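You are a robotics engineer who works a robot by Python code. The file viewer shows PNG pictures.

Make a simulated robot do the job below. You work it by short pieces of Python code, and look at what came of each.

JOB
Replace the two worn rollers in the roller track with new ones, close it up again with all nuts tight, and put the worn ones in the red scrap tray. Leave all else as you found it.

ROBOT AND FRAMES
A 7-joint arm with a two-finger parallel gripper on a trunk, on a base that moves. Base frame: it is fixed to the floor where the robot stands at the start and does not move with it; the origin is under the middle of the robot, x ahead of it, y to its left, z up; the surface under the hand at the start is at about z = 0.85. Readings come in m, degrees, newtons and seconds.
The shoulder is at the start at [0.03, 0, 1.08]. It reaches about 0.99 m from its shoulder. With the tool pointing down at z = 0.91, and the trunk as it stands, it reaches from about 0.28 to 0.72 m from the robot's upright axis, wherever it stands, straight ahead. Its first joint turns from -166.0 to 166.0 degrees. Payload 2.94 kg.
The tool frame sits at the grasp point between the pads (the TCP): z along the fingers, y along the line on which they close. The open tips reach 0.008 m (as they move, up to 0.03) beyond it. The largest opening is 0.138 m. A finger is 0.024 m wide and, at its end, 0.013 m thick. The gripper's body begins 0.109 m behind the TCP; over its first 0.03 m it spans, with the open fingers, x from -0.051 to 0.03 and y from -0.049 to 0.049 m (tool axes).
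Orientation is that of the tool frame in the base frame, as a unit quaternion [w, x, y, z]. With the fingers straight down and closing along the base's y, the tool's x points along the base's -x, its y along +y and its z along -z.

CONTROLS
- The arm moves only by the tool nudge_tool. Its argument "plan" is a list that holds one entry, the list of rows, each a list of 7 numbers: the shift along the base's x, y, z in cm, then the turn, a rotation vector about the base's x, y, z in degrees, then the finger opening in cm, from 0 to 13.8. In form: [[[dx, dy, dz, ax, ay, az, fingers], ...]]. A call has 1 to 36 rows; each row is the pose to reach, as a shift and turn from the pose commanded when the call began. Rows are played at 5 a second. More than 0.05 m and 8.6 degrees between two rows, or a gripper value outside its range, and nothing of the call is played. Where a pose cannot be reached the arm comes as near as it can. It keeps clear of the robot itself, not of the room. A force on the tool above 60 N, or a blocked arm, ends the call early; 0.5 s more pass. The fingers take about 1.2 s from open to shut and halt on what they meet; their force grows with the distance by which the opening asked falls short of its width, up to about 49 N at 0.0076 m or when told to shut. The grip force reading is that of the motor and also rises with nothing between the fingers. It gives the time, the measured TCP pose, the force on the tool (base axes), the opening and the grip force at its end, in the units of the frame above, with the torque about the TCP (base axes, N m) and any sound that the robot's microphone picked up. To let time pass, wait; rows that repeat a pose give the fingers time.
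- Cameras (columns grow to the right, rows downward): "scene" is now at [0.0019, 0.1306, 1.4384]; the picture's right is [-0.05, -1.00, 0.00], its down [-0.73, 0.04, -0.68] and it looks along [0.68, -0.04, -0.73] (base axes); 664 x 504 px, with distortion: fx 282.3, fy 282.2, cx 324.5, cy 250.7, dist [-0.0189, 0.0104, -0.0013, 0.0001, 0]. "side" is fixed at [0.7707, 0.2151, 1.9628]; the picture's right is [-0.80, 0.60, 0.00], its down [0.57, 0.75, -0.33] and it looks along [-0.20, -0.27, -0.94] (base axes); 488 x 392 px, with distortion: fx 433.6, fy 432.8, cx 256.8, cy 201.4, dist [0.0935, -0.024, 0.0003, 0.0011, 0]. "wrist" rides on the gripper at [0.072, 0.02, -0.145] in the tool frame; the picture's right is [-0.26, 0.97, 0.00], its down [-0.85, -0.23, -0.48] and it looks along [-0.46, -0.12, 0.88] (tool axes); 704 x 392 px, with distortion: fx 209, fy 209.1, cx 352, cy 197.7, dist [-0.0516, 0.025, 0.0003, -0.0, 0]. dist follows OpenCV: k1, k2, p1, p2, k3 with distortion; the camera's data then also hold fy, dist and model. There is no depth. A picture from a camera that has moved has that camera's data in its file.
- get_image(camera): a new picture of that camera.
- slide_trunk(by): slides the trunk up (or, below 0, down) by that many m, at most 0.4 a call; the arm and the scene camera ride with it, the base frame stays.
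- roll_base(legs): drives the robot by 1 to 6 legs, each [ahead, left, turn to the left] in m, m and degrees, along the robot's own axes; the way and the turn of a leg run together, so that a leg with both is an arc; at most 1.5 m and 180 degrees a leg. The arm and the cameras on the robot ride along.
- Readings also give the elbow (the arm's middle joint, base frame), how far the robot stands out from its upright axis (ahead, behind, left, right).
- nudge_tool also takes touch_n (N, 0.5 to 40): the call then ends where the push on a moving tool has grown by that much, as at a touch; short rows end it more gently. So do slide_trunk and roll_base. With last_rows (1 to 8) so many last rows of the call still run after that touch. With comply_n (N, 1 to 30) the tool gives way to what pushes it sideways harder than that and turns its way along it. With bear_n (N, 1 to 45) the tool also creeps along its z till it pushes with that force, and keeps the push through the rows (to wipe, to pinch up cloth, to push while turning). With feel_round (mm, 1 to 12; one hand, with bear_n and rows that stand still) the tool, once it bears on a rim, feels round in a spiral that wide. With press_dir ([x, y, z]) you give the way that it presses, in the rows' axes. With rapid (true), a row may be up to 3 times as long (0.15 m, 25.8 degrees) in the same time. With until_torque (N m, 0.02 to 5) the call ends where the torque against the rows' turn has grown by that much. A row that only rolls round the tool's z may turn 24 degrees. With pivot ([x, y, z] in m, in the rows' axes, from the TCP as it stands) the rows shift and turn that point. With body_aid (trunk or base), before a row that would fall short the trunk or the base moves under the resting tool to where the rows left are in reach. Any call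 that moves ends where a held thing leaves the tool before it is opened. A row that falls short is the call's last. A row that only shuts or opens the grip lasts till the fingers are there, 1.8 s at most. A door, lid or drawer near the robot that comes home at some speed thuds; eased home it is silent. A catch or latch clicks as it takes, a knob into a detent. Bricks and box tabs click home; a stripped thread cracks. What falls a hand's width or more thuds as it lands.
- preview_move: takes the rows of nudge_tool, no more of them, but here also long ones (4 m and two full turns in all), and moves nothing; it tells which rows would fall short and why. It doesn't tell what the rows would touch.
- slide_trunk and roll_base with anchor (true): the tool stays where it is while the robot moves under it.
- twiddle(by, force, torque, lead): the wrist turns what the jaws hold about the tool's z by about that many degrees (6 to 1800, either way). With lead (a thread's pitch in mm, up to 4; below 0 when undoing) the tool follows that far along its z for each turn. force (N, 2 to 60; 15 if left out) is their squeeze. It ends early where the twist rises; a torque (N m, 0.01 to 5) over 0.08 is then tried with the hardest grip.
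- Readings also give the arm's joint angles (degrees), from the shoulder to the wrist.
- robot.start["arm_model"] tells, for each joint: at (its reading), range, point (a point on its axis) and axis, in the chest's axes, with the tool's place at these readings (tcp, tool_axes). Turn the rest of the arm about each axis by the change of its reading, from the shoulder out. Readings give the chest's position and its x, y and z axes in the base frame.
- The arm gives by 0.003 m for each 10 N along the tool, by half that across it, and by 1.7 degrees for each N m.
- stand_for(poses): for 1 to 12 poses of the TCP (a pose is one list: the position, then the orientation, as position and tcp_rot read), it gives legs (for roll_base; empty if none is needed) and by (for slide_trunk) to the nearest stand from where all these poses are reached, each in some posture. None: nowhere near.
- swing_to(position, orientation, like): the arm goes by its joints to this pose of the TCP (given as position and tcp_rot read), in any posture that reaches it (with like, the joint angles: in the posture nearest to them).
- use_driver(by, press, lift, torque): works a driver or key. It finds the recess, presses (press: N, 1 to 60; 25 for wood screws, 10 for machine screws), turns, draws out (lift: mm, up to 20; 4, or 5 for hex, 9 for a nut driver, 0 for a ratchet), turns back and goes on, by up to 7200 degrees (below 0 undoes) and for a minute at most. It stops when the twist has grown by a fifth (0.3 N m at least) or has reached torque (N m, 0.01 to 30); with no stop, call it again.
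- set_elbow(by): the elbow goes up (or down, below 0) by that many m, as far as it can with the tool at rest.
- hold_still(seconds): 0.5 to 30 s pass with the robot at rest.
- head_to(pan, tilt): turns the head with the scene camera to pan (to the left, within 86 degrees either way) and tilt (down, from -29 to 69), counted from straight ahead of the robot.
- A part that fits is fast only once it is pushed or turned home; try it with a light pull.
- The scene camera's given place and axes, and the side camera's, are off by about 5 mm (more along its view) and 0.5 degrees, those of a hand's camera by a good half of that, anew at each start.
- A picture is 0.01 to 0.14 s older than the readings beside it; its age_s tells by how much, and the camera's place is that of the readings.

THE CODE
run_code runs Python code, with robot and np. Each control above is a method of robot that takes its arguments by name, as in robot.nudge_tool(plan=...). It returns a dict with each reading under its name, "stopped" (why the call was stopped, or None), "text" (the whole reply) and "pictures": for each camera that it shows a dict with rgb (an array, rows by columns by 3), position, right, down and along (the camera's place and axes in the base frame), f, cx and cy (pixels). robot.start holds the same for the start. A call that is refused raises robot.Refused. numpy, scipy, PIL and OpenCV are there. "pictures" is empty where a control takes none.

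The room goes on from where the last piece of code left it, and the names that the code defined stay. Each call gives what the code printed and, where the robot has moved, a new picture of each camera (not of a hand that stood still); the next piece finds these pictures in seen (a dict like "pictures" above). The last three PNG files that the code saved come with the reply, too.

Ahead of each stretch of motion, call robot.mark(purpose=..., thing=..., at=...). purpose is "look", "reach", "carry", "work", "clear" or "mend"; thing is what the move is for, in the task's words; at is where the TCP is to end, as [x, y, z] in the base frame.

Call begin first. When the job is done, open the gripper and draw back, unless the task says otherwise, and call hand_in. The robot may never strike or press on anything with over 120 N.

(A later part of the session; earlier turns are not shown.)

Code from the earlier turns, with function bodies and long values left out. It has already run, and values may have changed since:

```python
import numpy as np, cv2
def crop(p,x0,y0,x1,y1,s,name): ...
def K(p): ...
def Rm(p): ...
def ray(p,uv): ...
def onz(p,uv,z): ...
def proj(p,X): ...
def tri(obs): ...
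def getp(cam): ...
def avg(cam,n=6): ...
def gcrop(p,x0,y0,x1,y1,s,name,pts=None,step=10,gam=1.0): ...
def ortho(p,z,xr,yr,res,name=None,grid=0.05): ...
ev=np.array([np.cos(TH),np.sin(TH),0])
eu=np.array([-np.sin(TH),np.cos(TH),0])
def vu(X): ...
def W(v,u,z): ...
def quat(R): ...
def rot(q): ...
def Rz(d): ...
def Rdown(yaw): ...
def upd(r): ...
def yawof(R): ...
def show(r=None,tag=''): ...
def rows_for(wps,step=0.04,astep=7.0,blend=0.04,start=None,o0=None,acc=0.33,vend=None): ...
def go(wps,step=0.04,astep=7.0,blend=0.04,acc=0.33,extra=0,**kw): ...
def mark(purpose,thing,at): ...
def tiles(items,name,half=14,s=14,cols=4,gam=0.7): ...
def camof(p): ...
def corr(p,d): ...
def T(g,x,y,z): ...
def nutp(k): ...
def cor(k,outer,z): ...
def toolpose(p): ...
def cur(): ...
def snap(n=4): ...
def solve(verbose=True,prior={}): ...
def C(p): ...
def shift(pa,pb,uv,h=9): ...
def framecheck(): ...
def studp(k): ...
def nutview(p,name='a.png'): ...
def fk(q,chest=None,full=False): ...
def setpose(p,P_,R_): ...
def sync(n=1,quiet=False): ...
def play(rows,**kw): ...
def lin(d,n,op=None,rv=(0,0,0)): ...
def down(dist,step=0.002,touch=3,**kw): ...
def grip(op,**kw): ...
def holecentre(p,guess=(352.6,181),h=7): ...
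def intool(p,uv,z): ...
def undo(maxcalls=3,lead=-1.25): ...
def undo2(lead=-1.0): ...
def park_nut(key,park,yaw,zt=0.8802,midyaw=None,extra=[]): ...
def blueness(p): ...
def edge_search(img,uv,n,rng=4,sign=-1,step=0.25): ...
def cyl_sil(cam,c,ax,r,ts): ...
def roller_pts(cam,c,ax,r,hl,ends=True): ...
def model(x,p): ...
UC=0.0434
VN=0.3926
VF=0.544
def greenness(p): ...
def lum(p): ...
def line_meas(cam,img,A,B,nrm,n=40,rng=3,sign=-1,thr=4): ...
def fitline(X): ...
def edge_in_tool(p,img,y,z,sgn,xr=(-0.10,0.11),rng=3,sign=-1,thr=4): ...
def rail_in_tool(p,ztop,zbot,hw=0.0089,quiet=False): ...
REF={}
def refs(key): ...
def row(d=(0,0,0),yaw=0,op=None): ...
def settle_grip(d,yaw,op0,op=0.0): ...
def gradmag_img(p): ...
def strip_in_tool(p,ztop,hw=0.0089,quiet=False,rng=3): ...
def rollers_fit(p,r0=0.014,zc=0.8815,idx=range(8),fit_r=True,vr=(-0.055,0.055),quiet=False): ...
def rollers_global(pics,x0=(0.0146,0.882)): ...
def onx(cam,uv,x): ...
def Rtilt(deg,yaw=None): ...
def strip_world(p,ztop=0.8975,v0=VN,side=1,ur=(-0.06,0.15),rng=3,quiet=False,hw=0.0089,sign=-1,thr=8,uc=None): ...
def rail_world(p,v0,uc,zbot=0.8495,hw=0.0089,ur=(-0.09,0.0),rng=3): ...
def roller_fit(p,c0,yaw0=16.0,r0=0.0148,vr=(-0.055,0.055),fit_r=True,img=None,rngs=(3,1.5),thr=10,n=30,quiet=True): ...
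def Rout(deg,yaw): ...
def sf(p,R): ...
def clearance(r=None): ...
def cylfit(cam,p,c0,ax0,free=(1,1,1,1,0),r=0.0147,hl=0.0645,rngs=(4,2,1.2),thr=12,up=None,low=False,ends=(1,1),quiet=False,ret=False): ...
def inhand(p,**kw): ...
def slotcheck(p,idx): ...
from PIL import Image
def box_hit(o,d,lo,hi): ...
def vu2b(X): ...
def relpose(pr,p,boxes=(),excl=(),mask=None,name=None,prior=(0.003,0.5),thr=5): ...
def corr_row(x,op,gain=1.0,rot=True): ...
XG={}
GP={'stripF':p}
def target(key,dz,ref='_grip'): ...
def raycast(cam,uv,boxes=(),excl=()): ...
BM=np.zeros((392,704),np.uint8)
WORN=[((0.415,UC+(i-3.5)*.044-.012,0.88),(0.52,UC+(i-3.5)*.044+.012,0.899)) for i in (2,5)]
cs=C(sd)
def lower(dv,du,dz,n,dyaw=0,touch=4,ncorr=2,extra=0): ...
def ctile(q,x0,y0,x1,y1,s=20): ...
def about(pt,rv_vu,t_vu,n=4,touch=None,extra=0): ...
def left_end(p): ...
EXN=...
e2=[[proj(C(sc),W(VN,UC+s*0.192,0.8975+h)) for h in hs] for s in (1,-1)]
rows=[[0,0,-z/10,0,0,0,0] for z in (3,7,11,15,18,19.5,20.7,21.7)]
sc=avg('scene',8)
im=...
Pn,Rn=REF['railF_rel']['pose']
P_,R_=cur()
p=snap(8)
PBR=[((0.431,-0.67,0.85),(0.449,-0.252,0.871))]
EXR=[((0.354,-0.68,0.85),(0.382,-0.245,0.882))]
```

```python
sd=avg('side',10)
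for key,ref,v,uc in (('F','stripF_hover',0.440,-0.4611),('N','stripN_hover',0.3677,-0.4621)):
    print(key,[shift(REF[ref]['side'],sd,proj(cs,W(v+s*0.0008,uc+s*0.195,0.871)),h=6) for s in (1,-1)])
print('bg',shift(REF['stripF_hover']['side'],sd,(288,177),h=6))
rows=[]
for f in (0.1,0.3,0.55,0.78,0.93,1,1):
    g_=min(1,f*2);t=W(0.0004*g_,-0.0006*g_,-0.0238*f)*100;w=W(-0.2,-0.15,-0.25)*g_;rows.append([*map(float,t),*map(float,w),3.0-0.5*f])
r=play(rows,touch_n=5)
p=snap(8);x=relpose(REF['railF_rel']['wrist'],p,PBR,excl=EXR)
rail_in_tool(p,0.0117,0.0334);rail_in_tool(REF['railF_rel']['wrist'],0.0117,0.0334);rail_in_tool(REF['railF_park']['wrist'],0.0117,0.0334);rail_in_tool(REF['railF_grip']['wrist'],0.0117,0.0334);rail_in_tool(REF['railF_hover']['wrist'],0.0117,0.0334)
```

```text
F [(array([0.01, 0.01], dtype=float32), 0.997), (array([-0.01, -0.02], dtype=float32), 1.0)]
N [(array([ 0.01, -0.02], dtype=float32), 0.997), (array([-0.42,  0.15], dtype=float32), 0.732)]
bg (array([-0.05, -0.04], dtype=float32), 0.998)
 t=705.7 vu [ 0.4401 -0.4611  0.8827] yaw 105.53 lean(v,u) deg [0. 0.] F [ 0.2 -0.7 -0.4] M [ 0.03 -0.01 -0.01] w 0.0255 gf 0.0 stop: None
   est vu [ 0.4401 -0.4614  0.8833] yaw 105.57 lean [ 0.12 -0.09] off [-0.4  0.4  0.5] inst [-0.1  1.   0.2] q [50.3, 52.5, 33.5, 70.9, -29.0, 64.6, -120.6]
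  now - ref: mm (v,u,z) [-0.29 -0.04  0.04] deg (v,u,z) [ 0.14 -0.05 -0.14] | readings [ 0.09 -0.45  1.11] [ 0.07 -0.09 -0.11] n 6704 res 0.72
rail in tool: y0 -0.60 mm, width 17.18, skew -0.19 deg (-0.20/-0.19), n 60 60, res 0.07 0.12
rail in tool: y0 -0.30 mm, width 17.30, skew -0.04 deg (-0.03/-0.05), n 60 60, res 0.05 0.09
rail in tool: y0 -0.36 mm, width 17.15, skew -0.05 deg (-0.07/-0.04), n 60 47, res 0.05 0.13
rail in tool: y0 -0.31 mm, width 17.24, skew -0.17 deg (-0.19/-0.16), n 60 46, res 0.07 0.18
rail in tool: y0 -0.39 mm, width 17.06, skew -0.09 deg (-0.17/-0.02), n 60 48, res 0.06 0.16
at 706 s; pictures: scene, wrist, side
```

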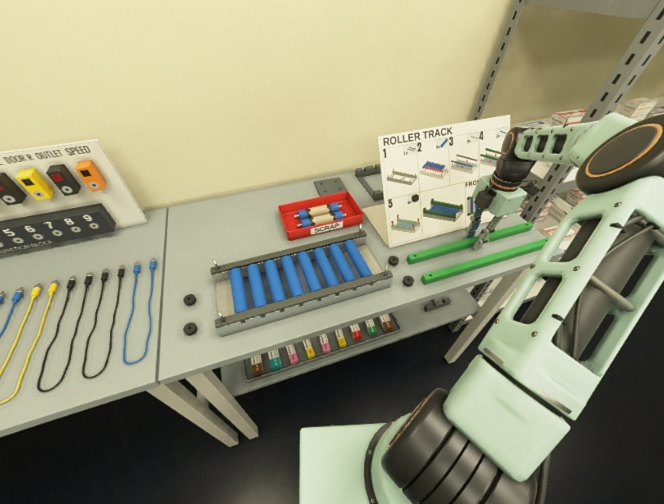

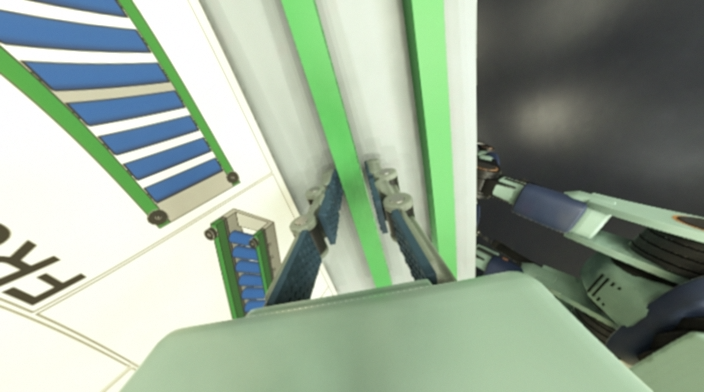

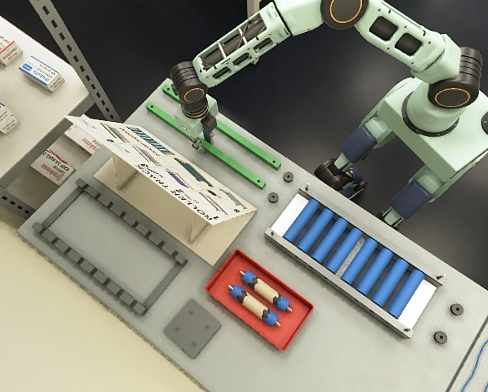

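```python
r=play([[0,0,0,0,0,0,0]]*3)
p=snap(8);XG['railF']=relpose(REF['railF_park']['wrist'],p,PBR,excl=EXR);GP['railF']=p;rail_in_tool(p,0.0117,0.0334)
assert 0.0165<r['width']<0.0195
Ph,Rh=target('railF',0.042)
mark('carry','far rail',target('railF',0)[0])
P_,R_=cur()
r=go([(P_+[0,0,0.02],R_)],step=0.012)
P_,R_=cur()
r=go([(W(0.440,-0.457,1.0),R_),(W(0.46,0.02,1.0),Rh),(Ph+[0,0,0.022],Rh),(Ph,Rh)],step=0.035,blend=[0.04,0.04,0.015],acc=0.25)
p=snap(10);rail_in_tool(p,0.0117,0.0334)
BMR=np.zeros((392,704),np.uint8);cv2.fillPoly(BMR,[np.array([(274,0),(330,0),(372,160),(402,295),(364,295),(324,175)])],1)
EXNS=[((0.378,-0.18,0.85),(0.406,0.26,0.90))]
xh=relpose(REF['railF_hover']['wrist'],p,excl=WORN+EXNS,mask=BMR==0,name='a.png')
xg=relpose(REF['railF_grip']['wrist'],REF['railF_hover']['wrist'],mask=BMR==0)
xd=relpose(REF['railF_grip']['wrist'],p,excl=WORN+EXNS,mask=BMR==0)
sd=avg('side',10);so=REF['railF_hover']['side'];sc=avg('scene',10)
e=[proj(cs,W(VF,UC+s*0.192,0.9185+0.044)) for s in (1,-1)];e2=[proj(C(sc),W(VF,UC+s*0.192,0.9185+0.03)) for s in (1,-1)]
tiles([(so,e[0]),(sd,e[0]),(so,e[1]),(sd,e[1]),(REF['railF_hover']['scene'],e2[0]),(sc,e2[0]),(REF['railF_hover']['scene'],e2[1]),(sc,e2[1])],'c.png',half=12,s=14)
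print([shift(so,sd,q,h=4) for q in e])
```

```text
t=706.9 vu [ 0.44   -0.4612  0.8825] yaw 105.53 lean(v,u) deg [0. 0.] F [0.3 0.5 0.1] M [0.   0.01 0.  ] w 0.0179 gf 48.8 stop: None
   est vu [ 0.4399 -0.4611  0.8832] yaw 105.57 lean [ 0.07 -0.06] off [-0.2  0.5  0.4] inst [ 0.2  0.7 -0. ] q [50.3, 52.5, 33.5, 70.9, -29.0, 64.7, -120.6]
   > mean force: [-0.22, -0.23, 0.16]
  now - ref: mm (v,u,z) [-0.32 -0.09 -0.2 ] deg (v,u,z) [ 0.13 -0.   -0.12] | readings [-0.14 -0.06  1.09] [ 0.1  -0.04 -0.1 ] n 6753 res 0.82
rail in tool: y0 -0.39 mm, width 17.24, skew -0.14 deg (-0.12/-0.15), n 60 47, res 0.06 0.10
 t=708.3 vu [ 0.4393 -0.4606  0.9015] yaw 105.53 lean(v,u) deg [0. 0.] F [-0.4 -1.  -1.6] M [-0.   -0.01 -0.01] w 0.0179 gf 48.7 stop: None
   est vu [ 0.4406 -0.4605  0.9025] yaw 105.57 lean [ 0.13 -0.04] off [-0.3  0.5  0.1] inst [-0.5  0.6 -0.6] q [50.4, 51.1, 34.0, 70.1, -28.2, 66.7, -121.1]
 t=713.2 vu [0.5424 0.0425 0.9737] yaw 105.53 lean(v,u) deg [ 0.05 -0.25] F [ 0.6  0.  -2.1] M [-0.01  0.   -0.03] w 0.0179 gf 49.1 stop: None
   est vu [0.5428 0.0437 0.9732] yaw 105.47 lean [ 0.09 -0.26] off [-0.4  0.3  0.4] inst [-0.8 -0.3  1.3] q [9.9, 34.1, 44.8, 91.7, -26.1, 65.0, -64.2]
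rail in tool: y0 -0.34 mm, width 17.26, skew -0.09 deg (-0.09/-0.08), n 60 48, res 0.07 0.18
  now - ref: mm (v,u,z) [-1.14 -1.23 -3.  ] deg (v,u,z) [-0.11  0.03 -0.14] | readings [-1.16 -0.05 -4.29] [-0.09 -0.   -0.16] n 4257 res 2.30
  now - ref: mm (v,u,z) [ 0.46  0.72 45.88] deg (v,u,z) [-0.03 -0.07 -0.  ] | readings [ 0.79  0.76 46.44] [ 0.02  0.01 -0.03] n 6309 res 4.73
  now - ref: mm (v,u,z) [-0.7  -0.44 42.9 ] deg (v,u,z) [-0.23 -0.03 -0.13] | readings [-0.37  0.7  42.15] [-0.06  0.01 -0.19] n 3992 res 5.53
[(array([-0.89, -0.38], dtype=float32), 0.988), (array([ 0.21, -0.64], dtype=float32), 0.968)]
at 713 s; pictures: scene, wrist, side, a.png, c.png
```

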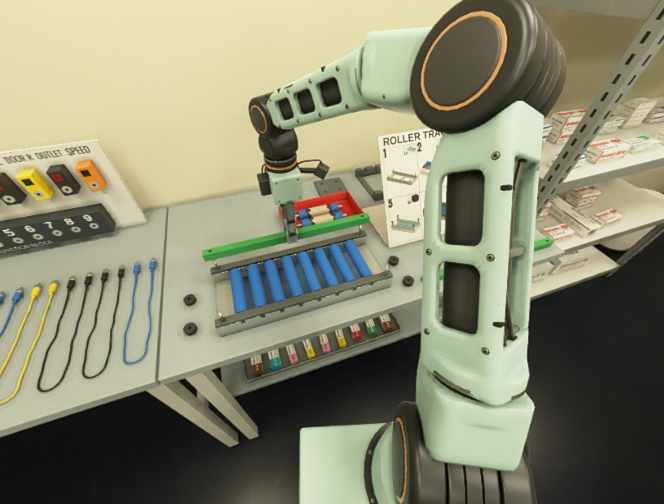

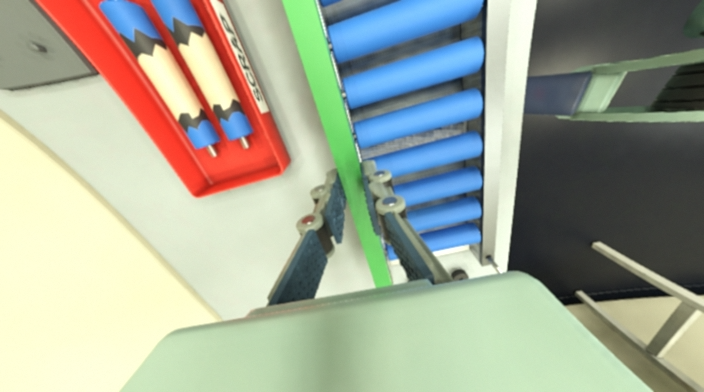

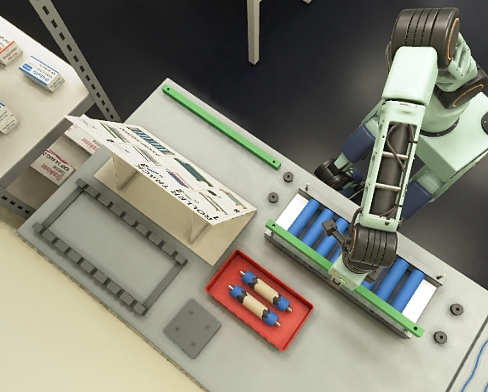

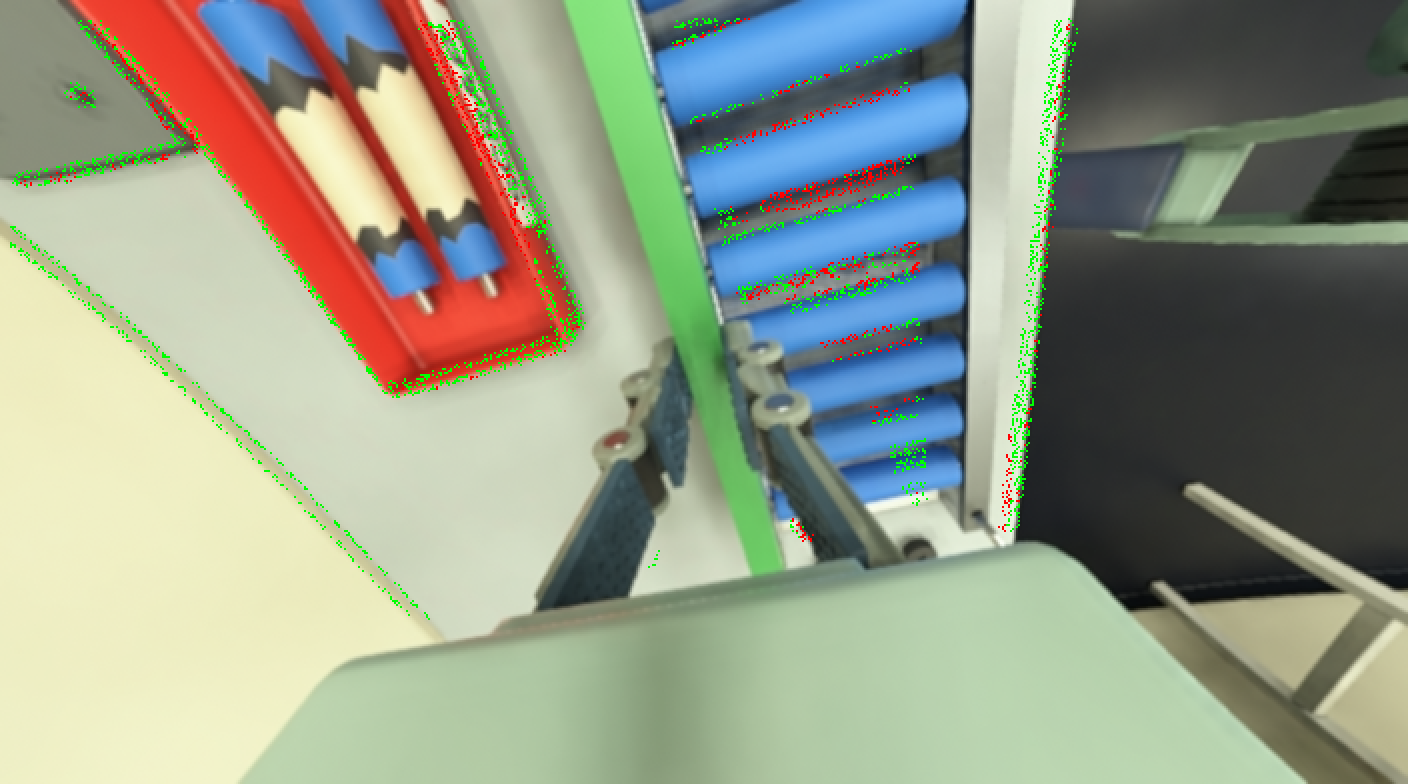

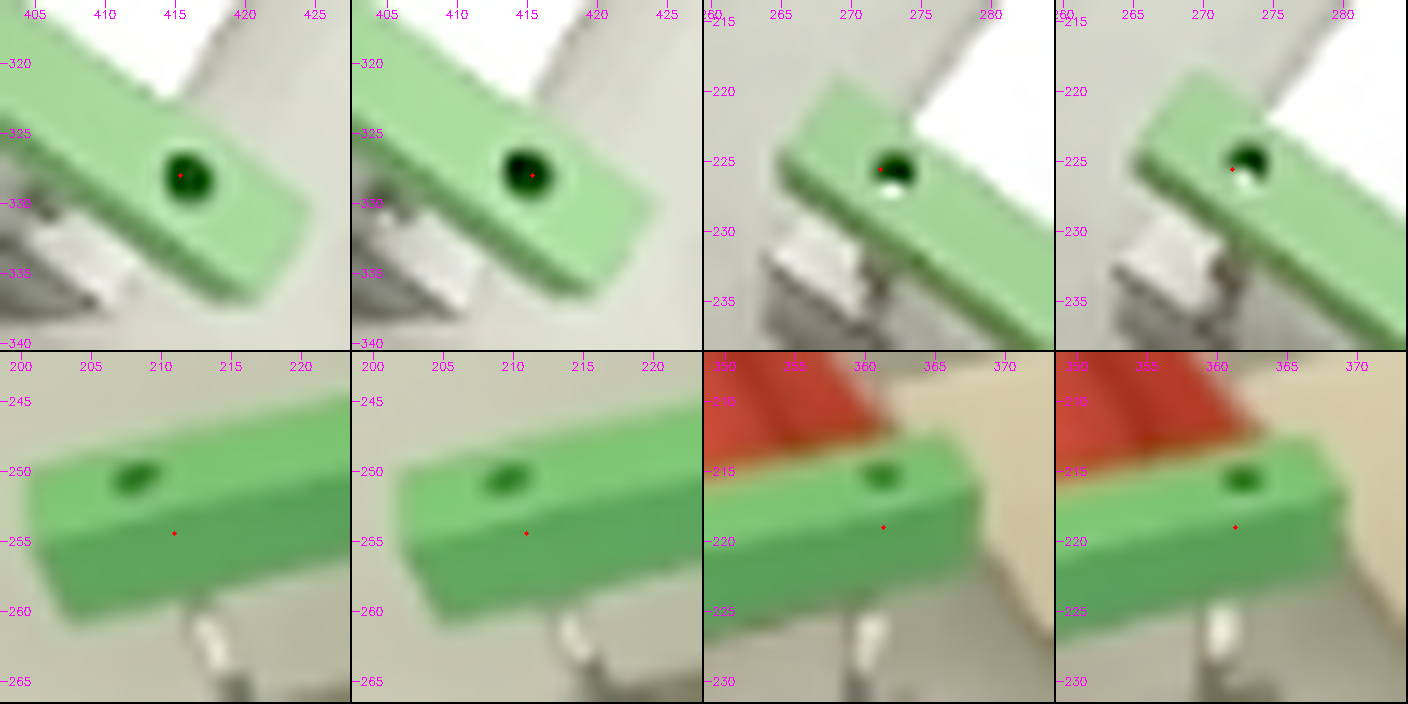

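```python
def side_vu(dpx,X,dz):
    J=np.array([(proj(cs,X+1e-3*a)-proj(cs,X)) for a in (ev,eu,np.array([0,0,1.]))]).T
    return np.linalg.solve(J[:,:2],np.array(dpx)-J[:,2]*dz)
print('side: left',side_vu((-0.89,-0.38),W(VF,UC+.192,0.9625),-3.4).round(2),'right',side_vu((0.21,-0.64),W(VF,UC-.192,0.9625),-2.6).round(2))
r=lower(0.0009,0.0005,0.017,9,dyaw=0.22,ncorr=2,touch=3,extra=1)
p=snap(10);rail_in_tool(p,0.0117,0.0334);xd=relpose(REF['railF_grip']['wrist'],p,excl=WORN+EXNS,mask=BMR==0);xh=relpose(REF['railF_hover']['wrist'],p,excl=WORN+EXNS,mask=BMR==0)
sd=avg('side',12);sc=avg('scene',10)
hs=[0,0.01,0.02,0.026,0.036]
e=[[proj(cs,W(VF,UC+s*0.192,0.9185+h)) for h in hs] for s in (1,-1)];e2=[[proj(C(sc),W(VF,UC+s*0.192,0.9185+h)) for h in hs] for s in (1,-1)]
tiles([(sd,e[0][2],e[0]),(sd,e[1][2],e[1]),(sc,e2[0][1],e2[0]),(sc,e2[1][1],e2[1])],'c.png',half=12,s=14,cols=4)
```

```text
side: left [-0.4  -1.06] right [-2.25 -0.91]
 t=715.4 vu [0.5435 0.0414 0.9558] yaw 106.10 lean(v,u) deg [ 0.05 -0.25] F [-0.8  0.1 -1.4] M [-0.01 -0.02 -0.03] w 0.0179 gf 49.0 stop: None
   est vu [0.5434 0.0425 0.9559] yaw 106.05 lean [ 0.02 -0.3 ] off [-0.3  0.1  0.4] inst [ 0.2 -0.6  0.3] q [9.4, 35.4, 44.0, 92.7, -27.2, 63.1, -64.1]
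rail in tool: y0 -0.35 mm, width 17.22, skew -0.01 deg (-0.06/0.04), n 60 47, res 0.05 0.13
  now - ref: mm (v,u,z) [ 0.54 -1.01 24.96] deg (v,u,z) [-0.2   0.02  0.37] | readings [ 0.22 -0.48 24.82] [-0.1   0.08  0.38] n 3992 res 4.66
  now - ref: mm (v,u,z) [  0.14  -1.86 -20.93] deg (v,u,z) [-0.1   0.09  0.37] | readings [ -0.57  -1.24 -21.62] [-0.12  0.07  0.41] n 4257 res 3.56
at 715 s; pictures: scene, wrist, side, c.png
```

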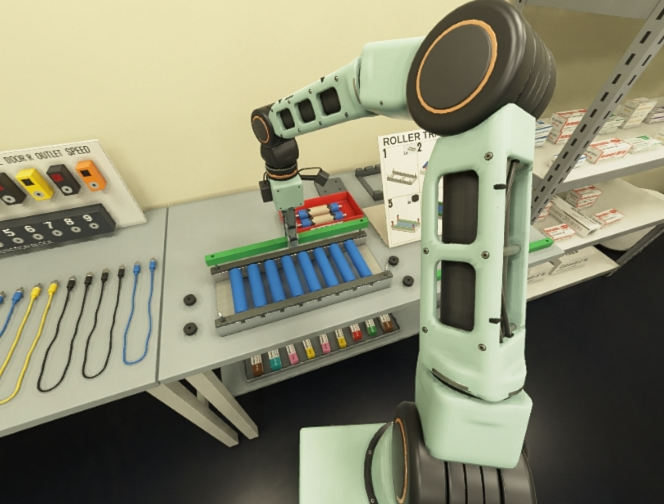

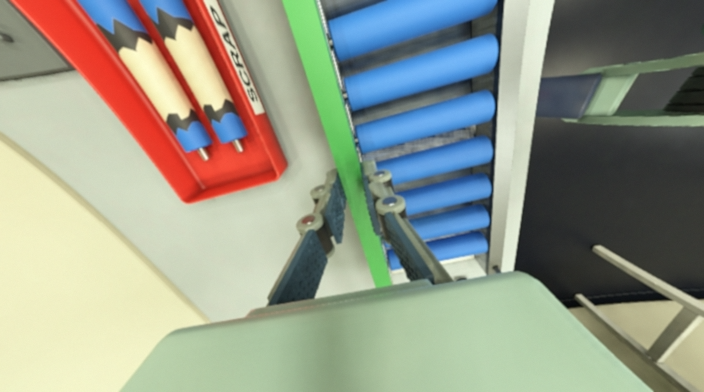

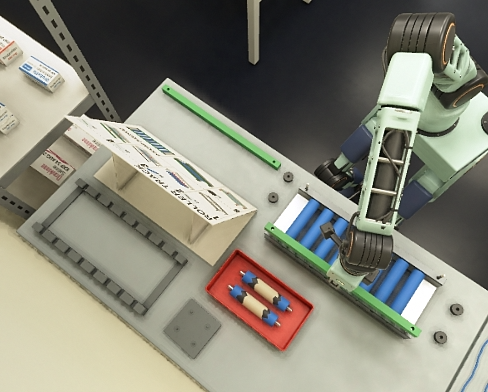

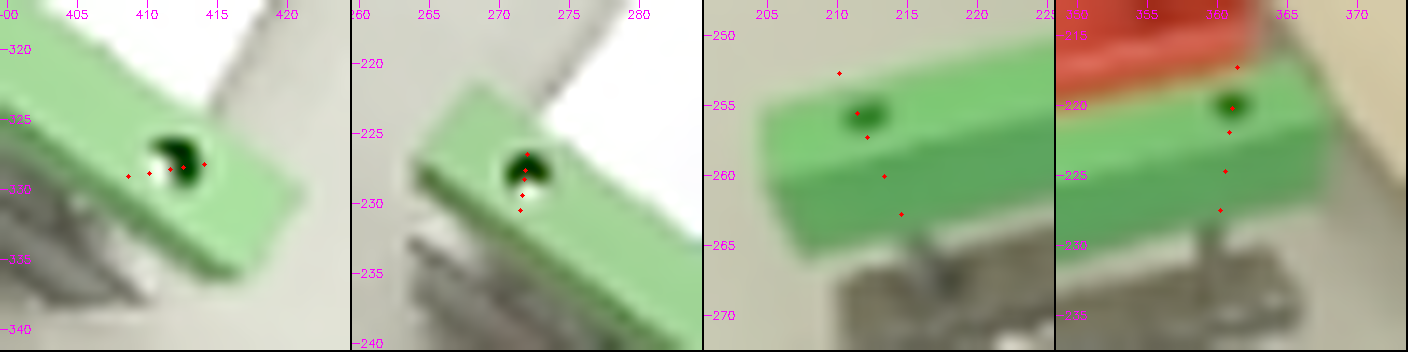

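```python
r=lower(-0.0002,0.0009,0.011,7,dyaw=-0.1,ncorr=2,touch=3)
p=snap(10);rail_in_tool(p,0.0117,0.0334);xd=relpose(REF['railF_grip']['wrist'],p,excl=WORN+EXNS,mask=BMR==0)
sd=avg('side',12);sc=avg('scene',10)
hs=[0,0.007,0.014,0.021]
e=[[proj(cs,W(VF,UC+s*0.192,0.9185+h)) for h in hs] for s in (1,-1)];e2=[[proj(C(sc),W(VF,UC+s*0.192,0.9185+h)) for h in hs] for s in (1,-1)]
tiles([(sd,e[0][2],e[0]),(sd,e[1][2],e[1]),(sc,e2[0][1],e2[0]),(sc,e2[1][1],e2[1])],'c.png',half=12,s=14,cols=4)
```

```text
t=717.2 vu [0.5446 0.0438 0.9448] yaw 106.10 lean(v,u) deg [ 0.05 -0.25] F [-0.2 -0.3 -1.4] M [ 0.03 -0.01  0.02] w 0.0179 gf 49.1 stop: None
   est vu [0.5438 0.0437 0.9454] yaw 106.06 lean [ 0.08 -0.3 ] off [-0.2  0.1  0.3] inst [ 0.1  0.2 -0.2] q [9.0, 36.1, 43.5, 93.4, -27.8, 61.7, -63.5]
rail in tool: y0 -0.39 mm, width 17.14, skew -0.00 deg (-0.05/0.04), n 60 48, res 0.08 0.16
  now - ref: mm (v,u,z) [ 0.14  0.09 14.24] deg (v,u,z) [-0.19  0.02  0.38] | readings [ 0.59  0.71 14.28] [-0.1   0.03  0.39] n 3992 res 3.68
at 717 s; pictures: scene, wrist, side, c.png
```

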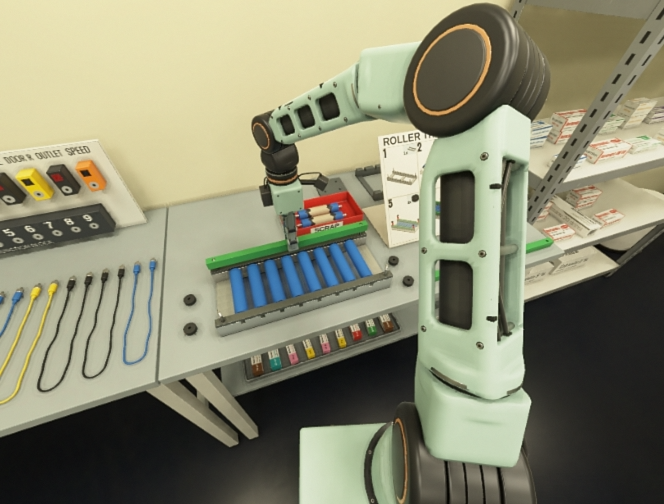

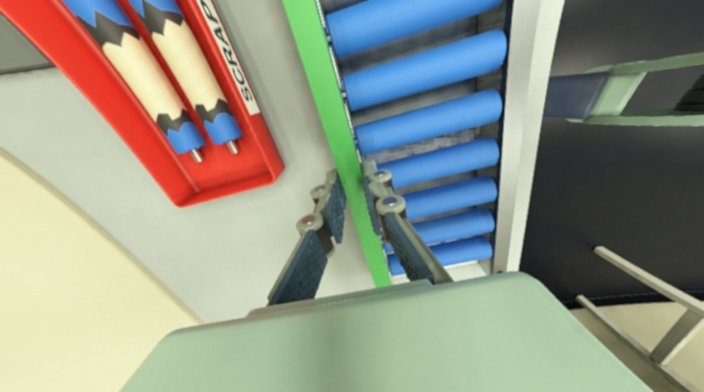

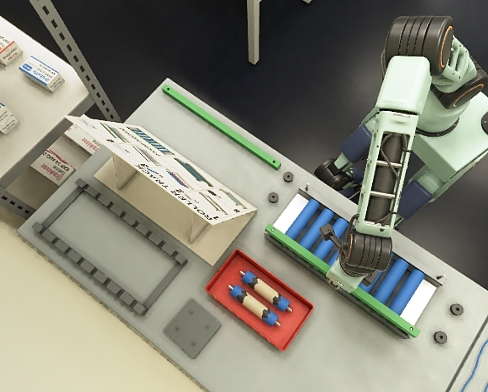

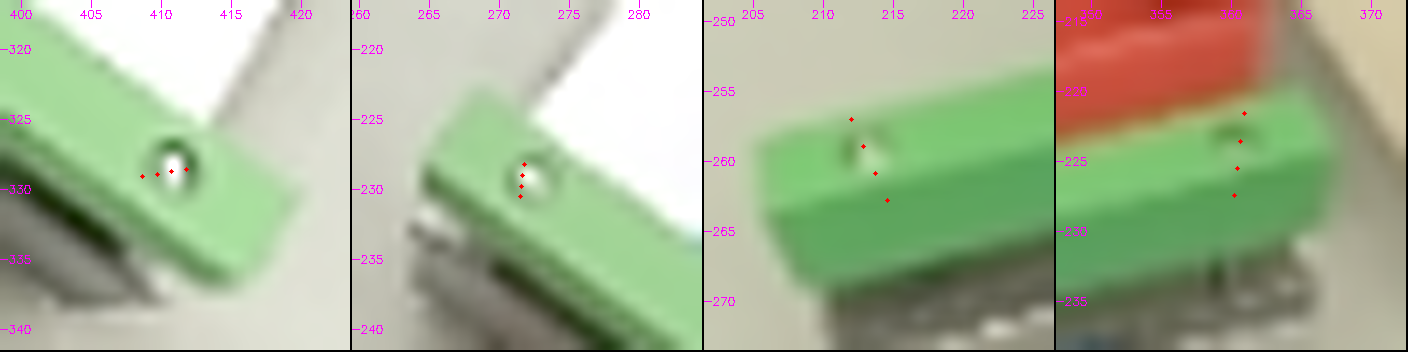

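```python
rows=[[0,0,-z/10,0,0,0,0] for z in (3,7,10,12,13.5,14.7,15.7)]
r=play(rows,touch_n=4)
p=snap(8);xd=relpose(REF['railF_grip']['wrist'],p,excl=WORN+EXNS,mask=BMR==0)
sc=avg('scene',8)
tiles([(REF['railF_grip']['scene'],e2[0][1]),(sc,e2[0][1],e2[0]),(REF['railF_grip']['scene'],e2[1][1]),(sc,e2[1][1],e2[1])],'c.png',half=12,s=14,cols=4)
if abs(xd[2])<0.0012:
    mark('clear','far rail',cur()[0]+[0,0,0.06])
    r=play([[0,0,0.05,0,0,0,2.8]])
    Pn,Rn=REF['railN_rel']['pose']
    P_,R_=cur()
    mark('reach','near rail',Pn)
    r=go([(P_+[0,0,0.06],R_),(W(0.42,-0.17,0.99),Rn,3.0),(Pn+[0,0,0.075],Rn,3.0),(Pn+[0,0,0.024],Rn,3.0)],blend=[0.025,0.04,0.04])
    p=snap(8)
    PBR2=[((0.359,-0.67,0.85),(0.377,-0.252,0.871))]
    x=relpose(REF['railN_rel']['wrist'],p,PBR2,name='a.png')
```

```text
t=718.8 vu [0.5434 0.0428 0.9301] yaw 105.94 lean(v,u) deg [ 0.16 -0.02] F [-0.3 -0.8  1.4] M [0.37 0.01 0.03] w 0.0179 gf 48.2 stop: None
   est vu [0.5434 0.0437 0.9305] yaw 105.98 lean [ 0.11 -0.03] off [-0.2 -0.1  0.2] inst [-0.3 -0.8 -0.1] q [8.7, 37.2, 42.8, 94.3, -28.4, 59.8, -63.1]
  now - ref: mm (v,u,z) [-0.12  0.03 -0.25] deg (v,u,z) [0.07 0.01 0.35] | readings [ 0.22  0.76 -0.53] [ 0.17 -0.01  0.31] n 3992 res 1.92
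 t=719.4 vu [0.5427 0.0424 0.9289] yaw 105.44 lean(v,u) deg [ 0.16 -0.02] F [ 0.4 -0.5  0.6] M [-0.01  0.   -0.01] w 0.028 gf 0.1 stop: None
   est vu [0.5431 0.0433 0.9293] yaw 105.50 lean [ 0.07 -0.02] off [-0.3 -0.1 -0. ] inst [-0.5 -0.1 -0.7] q [8.7, 37.2, 42.7, 94.4, -28.4, 59.7, -62.6]
 t=723.5 vu [ 0.3674 -0.4612  0.9068] yaw 105.94 lean(v,u) deg [-0.05 -0.32] F [ 0.4  0.2 -0.4] M [ 0.03 -0.03  0.  ] w 0.0293 gf 0.1 stop: None
   est vu [ 0.3677 -0.4619  0.907 ] yaw 105.98 lean [ 0.02 -0.43] off [-0.3 -0.1  0.1] inst [-0.2 -0.2  0.4] q [60.2, 44.0, 36.1, 83.6, -28.2, 61.2, -124.2]
  now - ref: mm (v,u,z) [-0.44 -0.04 25.62] deg (v,u,z) [-0.28  0.03  0.32] | readings [-0.09  0.32 24.16] [-0.34 -0.    0.28] n 5908 res 3.92
at 724 s; pictures: scene, wrist, side, c.png, a.png
```

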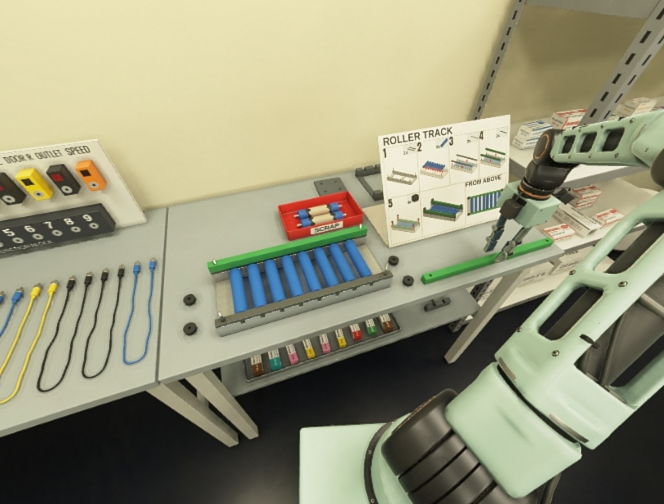

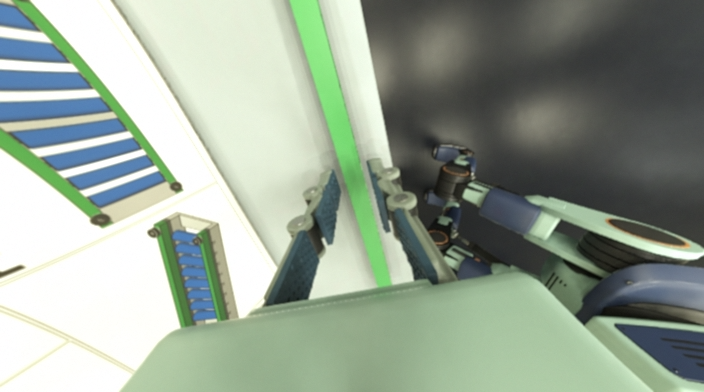

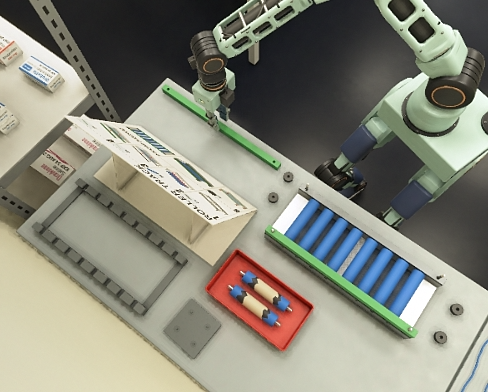

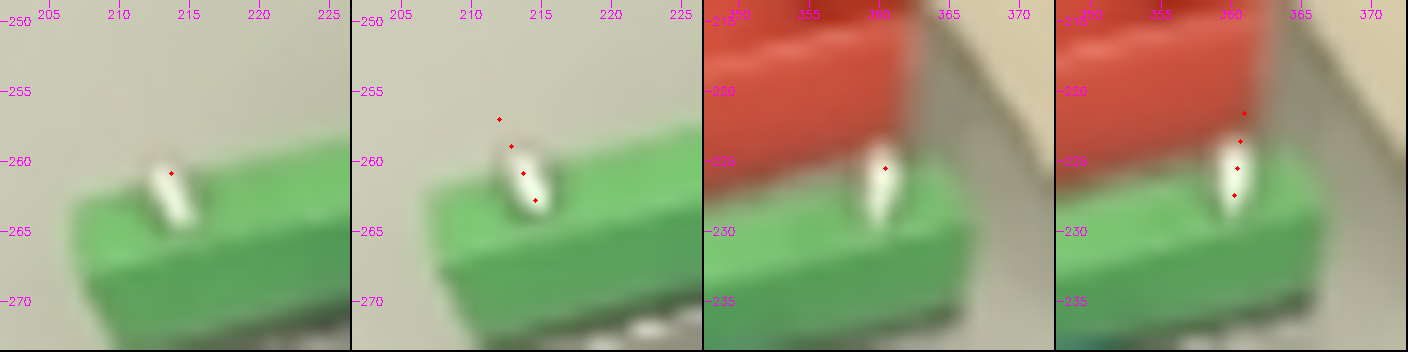

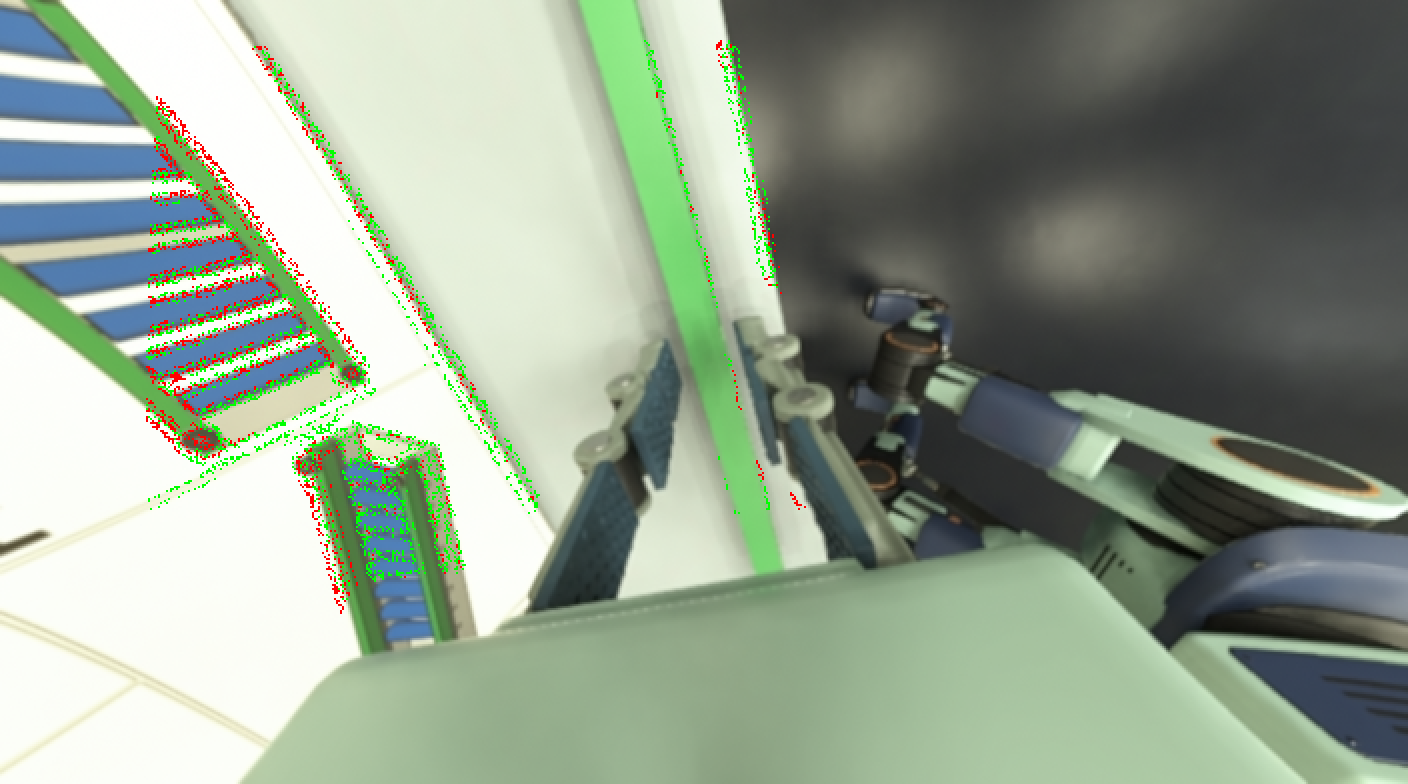

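```python
rows=[]
for f in (0.1,0.3,0.55,0.78,0.93,1,1):
    g_=min(1,f*2);t=W(0.0003*g_,0,-0.0251*f)*100;w=W(0.15,0,-0.2)*g_;rows.append([*map(float,t),*map(float,w),3.0-0.5*f])
r=play(rows,touch_n=5)
p=snap(8);x=relpose(REF['railN_rel']['wrist'],p,PBR2);rail_in_tool(p,0.0117,0.0334)
assert np.abs(x[:3]).max()<0.0015 and r['stopped'] is None
r=play([[0,0,0,0,0,0,0]]*3)
p=snap(8);XG['railN']=relpose(REF['railN_park']['wrist'],p,PBR2);GP['railN']=p;rail_in_tool(p,0.0117,0.0334)
for k in ('park','grip','hover'): rail_in_tool(REF['railN_'+k]['wrist'],0.0117,0.0334)
assert 0.0165<r['width']<0.0195
Ph,Rh=target('railN',0.042)
mark('carry','near rail',target('railN',0)[0])
P_,R_=cur()
r=go([(P_+[0,0,0.02],R_)],step=0.012)
P_,R_=cur()
r=go([(W(0.368,-0.458,1.0),R_),(W(0.392,0.04,1.0),Rh),(Ph,Rh)],step=0.035,blend=[0.04,0.02],acc=0.25)
p=snap(10);rail_in_tool(p,0.0117,0.0334)
RB=[((VF-.009,UC-.2085,0.85),(VF+.009,UC+.2085,0.9185))]
xh=relpose(REF['railN_hover']['wrist'],p,RB,excl=WORN,mask=BMR==0,name='a.png')
xg=relpose(REF['railN_grip']['wrist'],REF['railN_hover']['wrist'],RB,mask=BMR==0)
xd=relpose(REF['railN_grip']['wrist'],p,RB,excl=WORN,mask=BMR==0)
sd=avg('side',10);so=REF['railN_hover']['side'];sc=avg('scene',10)
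e=[proj(cs,W(VN,UC+s*0.192,0.9185+0.044)) for s in (1,-1)];e2=[proj(C(sc),W(VN,UC+s*0.192,0.9185+0.03)) for s in (1,-1)]
tiles([(so,e[0]),(sd,e[0]),(so,e[1]),(sd,e[1]),(REF['railN_hover']['scene'],e2[0]),(sc,e2[0]),(REF['railN_hover']['scene'],e2[1]),(sc,e2[1])],'c.png',half=12,s=14)
for s,q in zip((1,-1),e):
    d=shift(so,sd,q,h=3);print(d, side_vu(d[0],W(VN,UC+s*.192,0.9625),(xh[2]+s*0.192*xh[3])*1e3).round(2) if d else None)
```

```text
t=725.2 vu [ 0.3677 -0.4613  0.8802] yaw 105.94 lean(v,u) deg [-0.21 -0.3 ] F [1.8 0.5 0.4] M [-0.03  0.01 -0.03] w 0.0261 gf 0.0 stop: None
   est vu [ 0.3678 -0.4621  0.8818] yaw 106.00 lean [-0.11 -0.45] off [-0.1  0.1 -0.1] inst [ 0.2  0.6 -0.7] q [59.5, 45.9, 34.9, 84.5, -29.3, 58.5, -123.4]
  now - ref: mm (v,u,z) [ 0.39  0.43 -0.58] deg (v,u,z) [-0.38  0.09  0.27] | readings [ 0.02  0.14 -1.05] [-0.37  0.12  0.3 ] n 5908 res 0.87
rail in tool: y0 -0.08 mm, width 17.41, skew 0.29 deg (0.33/0.26), n 60 60, res 0.07 0.10
 t=726.3 vu [ 0.3676 -0.4614  0.8802] yaw 105.94 lean(v,u) deg [-0.21 -0.3 ] F [-0.5  0.2  0.4] M [-0.02 -0.04  0.02] w 0.0177 gf 48.7 stop: None
   est vu [ 0.3679 -0.4619  0.8817] yaw 106.00 lean [-0.11 -0.46] off [-0.1  0.1 -0.3] inst [ 0.1  0.4 -0.8] q [59.5, 45.9, 34.9, 84.5, -29.3, 58.5, -123.4]
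   > mean force: [-0.11, -0.09, -0.05]
  now - ref: mm (v,u,z) [ 0.02  0.22 -0.69] deg (v,u,z) [-0.4   0.1   0.25] | readings [ 0.2   0.06 -1.27] [-0.37  0.12  0.3 ] n 5992 res 0.67
rail in tool: y0 -0.44 mm, width 17.30, skew 0.29 deg (0.30/0.28), n 60 48, res 0.05 0.11
rail in tool: y0 -0.40 mm, width 17.18, skew 0.00 deg (-0.00/0.00), n 60 49, res 0.05 0.10
rail in tool: y0 -0.52 mm, width 17.29, skew -0.03 deg (-0.05/-0.01), n 60 47, res 0.07 0.16
rail in tool: y0 -0.36 mm, width 17.34, skew -0.04 deg (-0.06/-0.02), n 60 47, res 0.12 0.16
 t=727.6 vu [ 0.368  -0.4615  0.9007] yaw 105.94 lean(v,u) deg [-0.05 -0.32] F [-0.1  0.  -2.2] M [ 0.01  0.03 -0.01] w 0.0177 gf 48.8 stop: None
   est vu [ 0.3686 -0.4613  0.9017] yaw 105.99 lean [ 0.  -0.4] off [-0.1  0.1 -0.3] inst [-0.3 -0.2 -0.5] q [59.9, 44.3, 35.7, 83.8, -28.2, 60.6, -124.1]
 t=732.5 vu [0.3919 0.0452 0.9719] yaw 105.44 lean(v,u) deg [ 0.05 -0.25] F [-1.   0.7 -1.4] M [ 0.    0.01 -0.03] w 0.0177 gf 48.3 stop: None
   est vu [0.3921 0.0444 0.972 ] yaw 105.42 lean [ 0.11 -0.29] off [ 0.   0.2 -0.3] inst [ 0.5  0.6 -0.1] q [32.0, 11.9, 61.5, 122.2, -13.6, 52.8, -68.1]
rail in tool: y0 -0.44 mm, width 17.40, skew 0.24 deg (0.25/0.23), n 60 48, res 0.11 0.17
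  now - ref: mm (v,u,z) [-0.59  0.67 -3.52] deg (v,u,z) [-0.06  0.03 -0.29] | readings [-0.29  1.7  -4.56] [-0.13 -0.11 -0.33] n 5025 res 2.54
  now - ref: mm (v,u,z) [-0.1  -0.62 45.73] deg (v,u,z) [-0.08 -0.02 -0.06] | readings [-0.   -0.91 46.32] [-0.06 -0.05 -0.06] n 5478 res 6.19
  now - ref: mm (v,u,z) [-0.67 -0.3  42.54] deg (v,u,z) [-0.06  0.06 -0.32] | readings [-0.29  0.79 41.76] [-0.19 -0.16 -0.39] n 5073 res 8.13
(array([-0.32,  0.89], dtype=float32), 0.982) [0.71 1.29]
(array([0.75, 0.01], dtype=float32), 0.986) [-2.45  1.02]
at 732 s; pictures: scene, wrist, side, a.png, c.png
```

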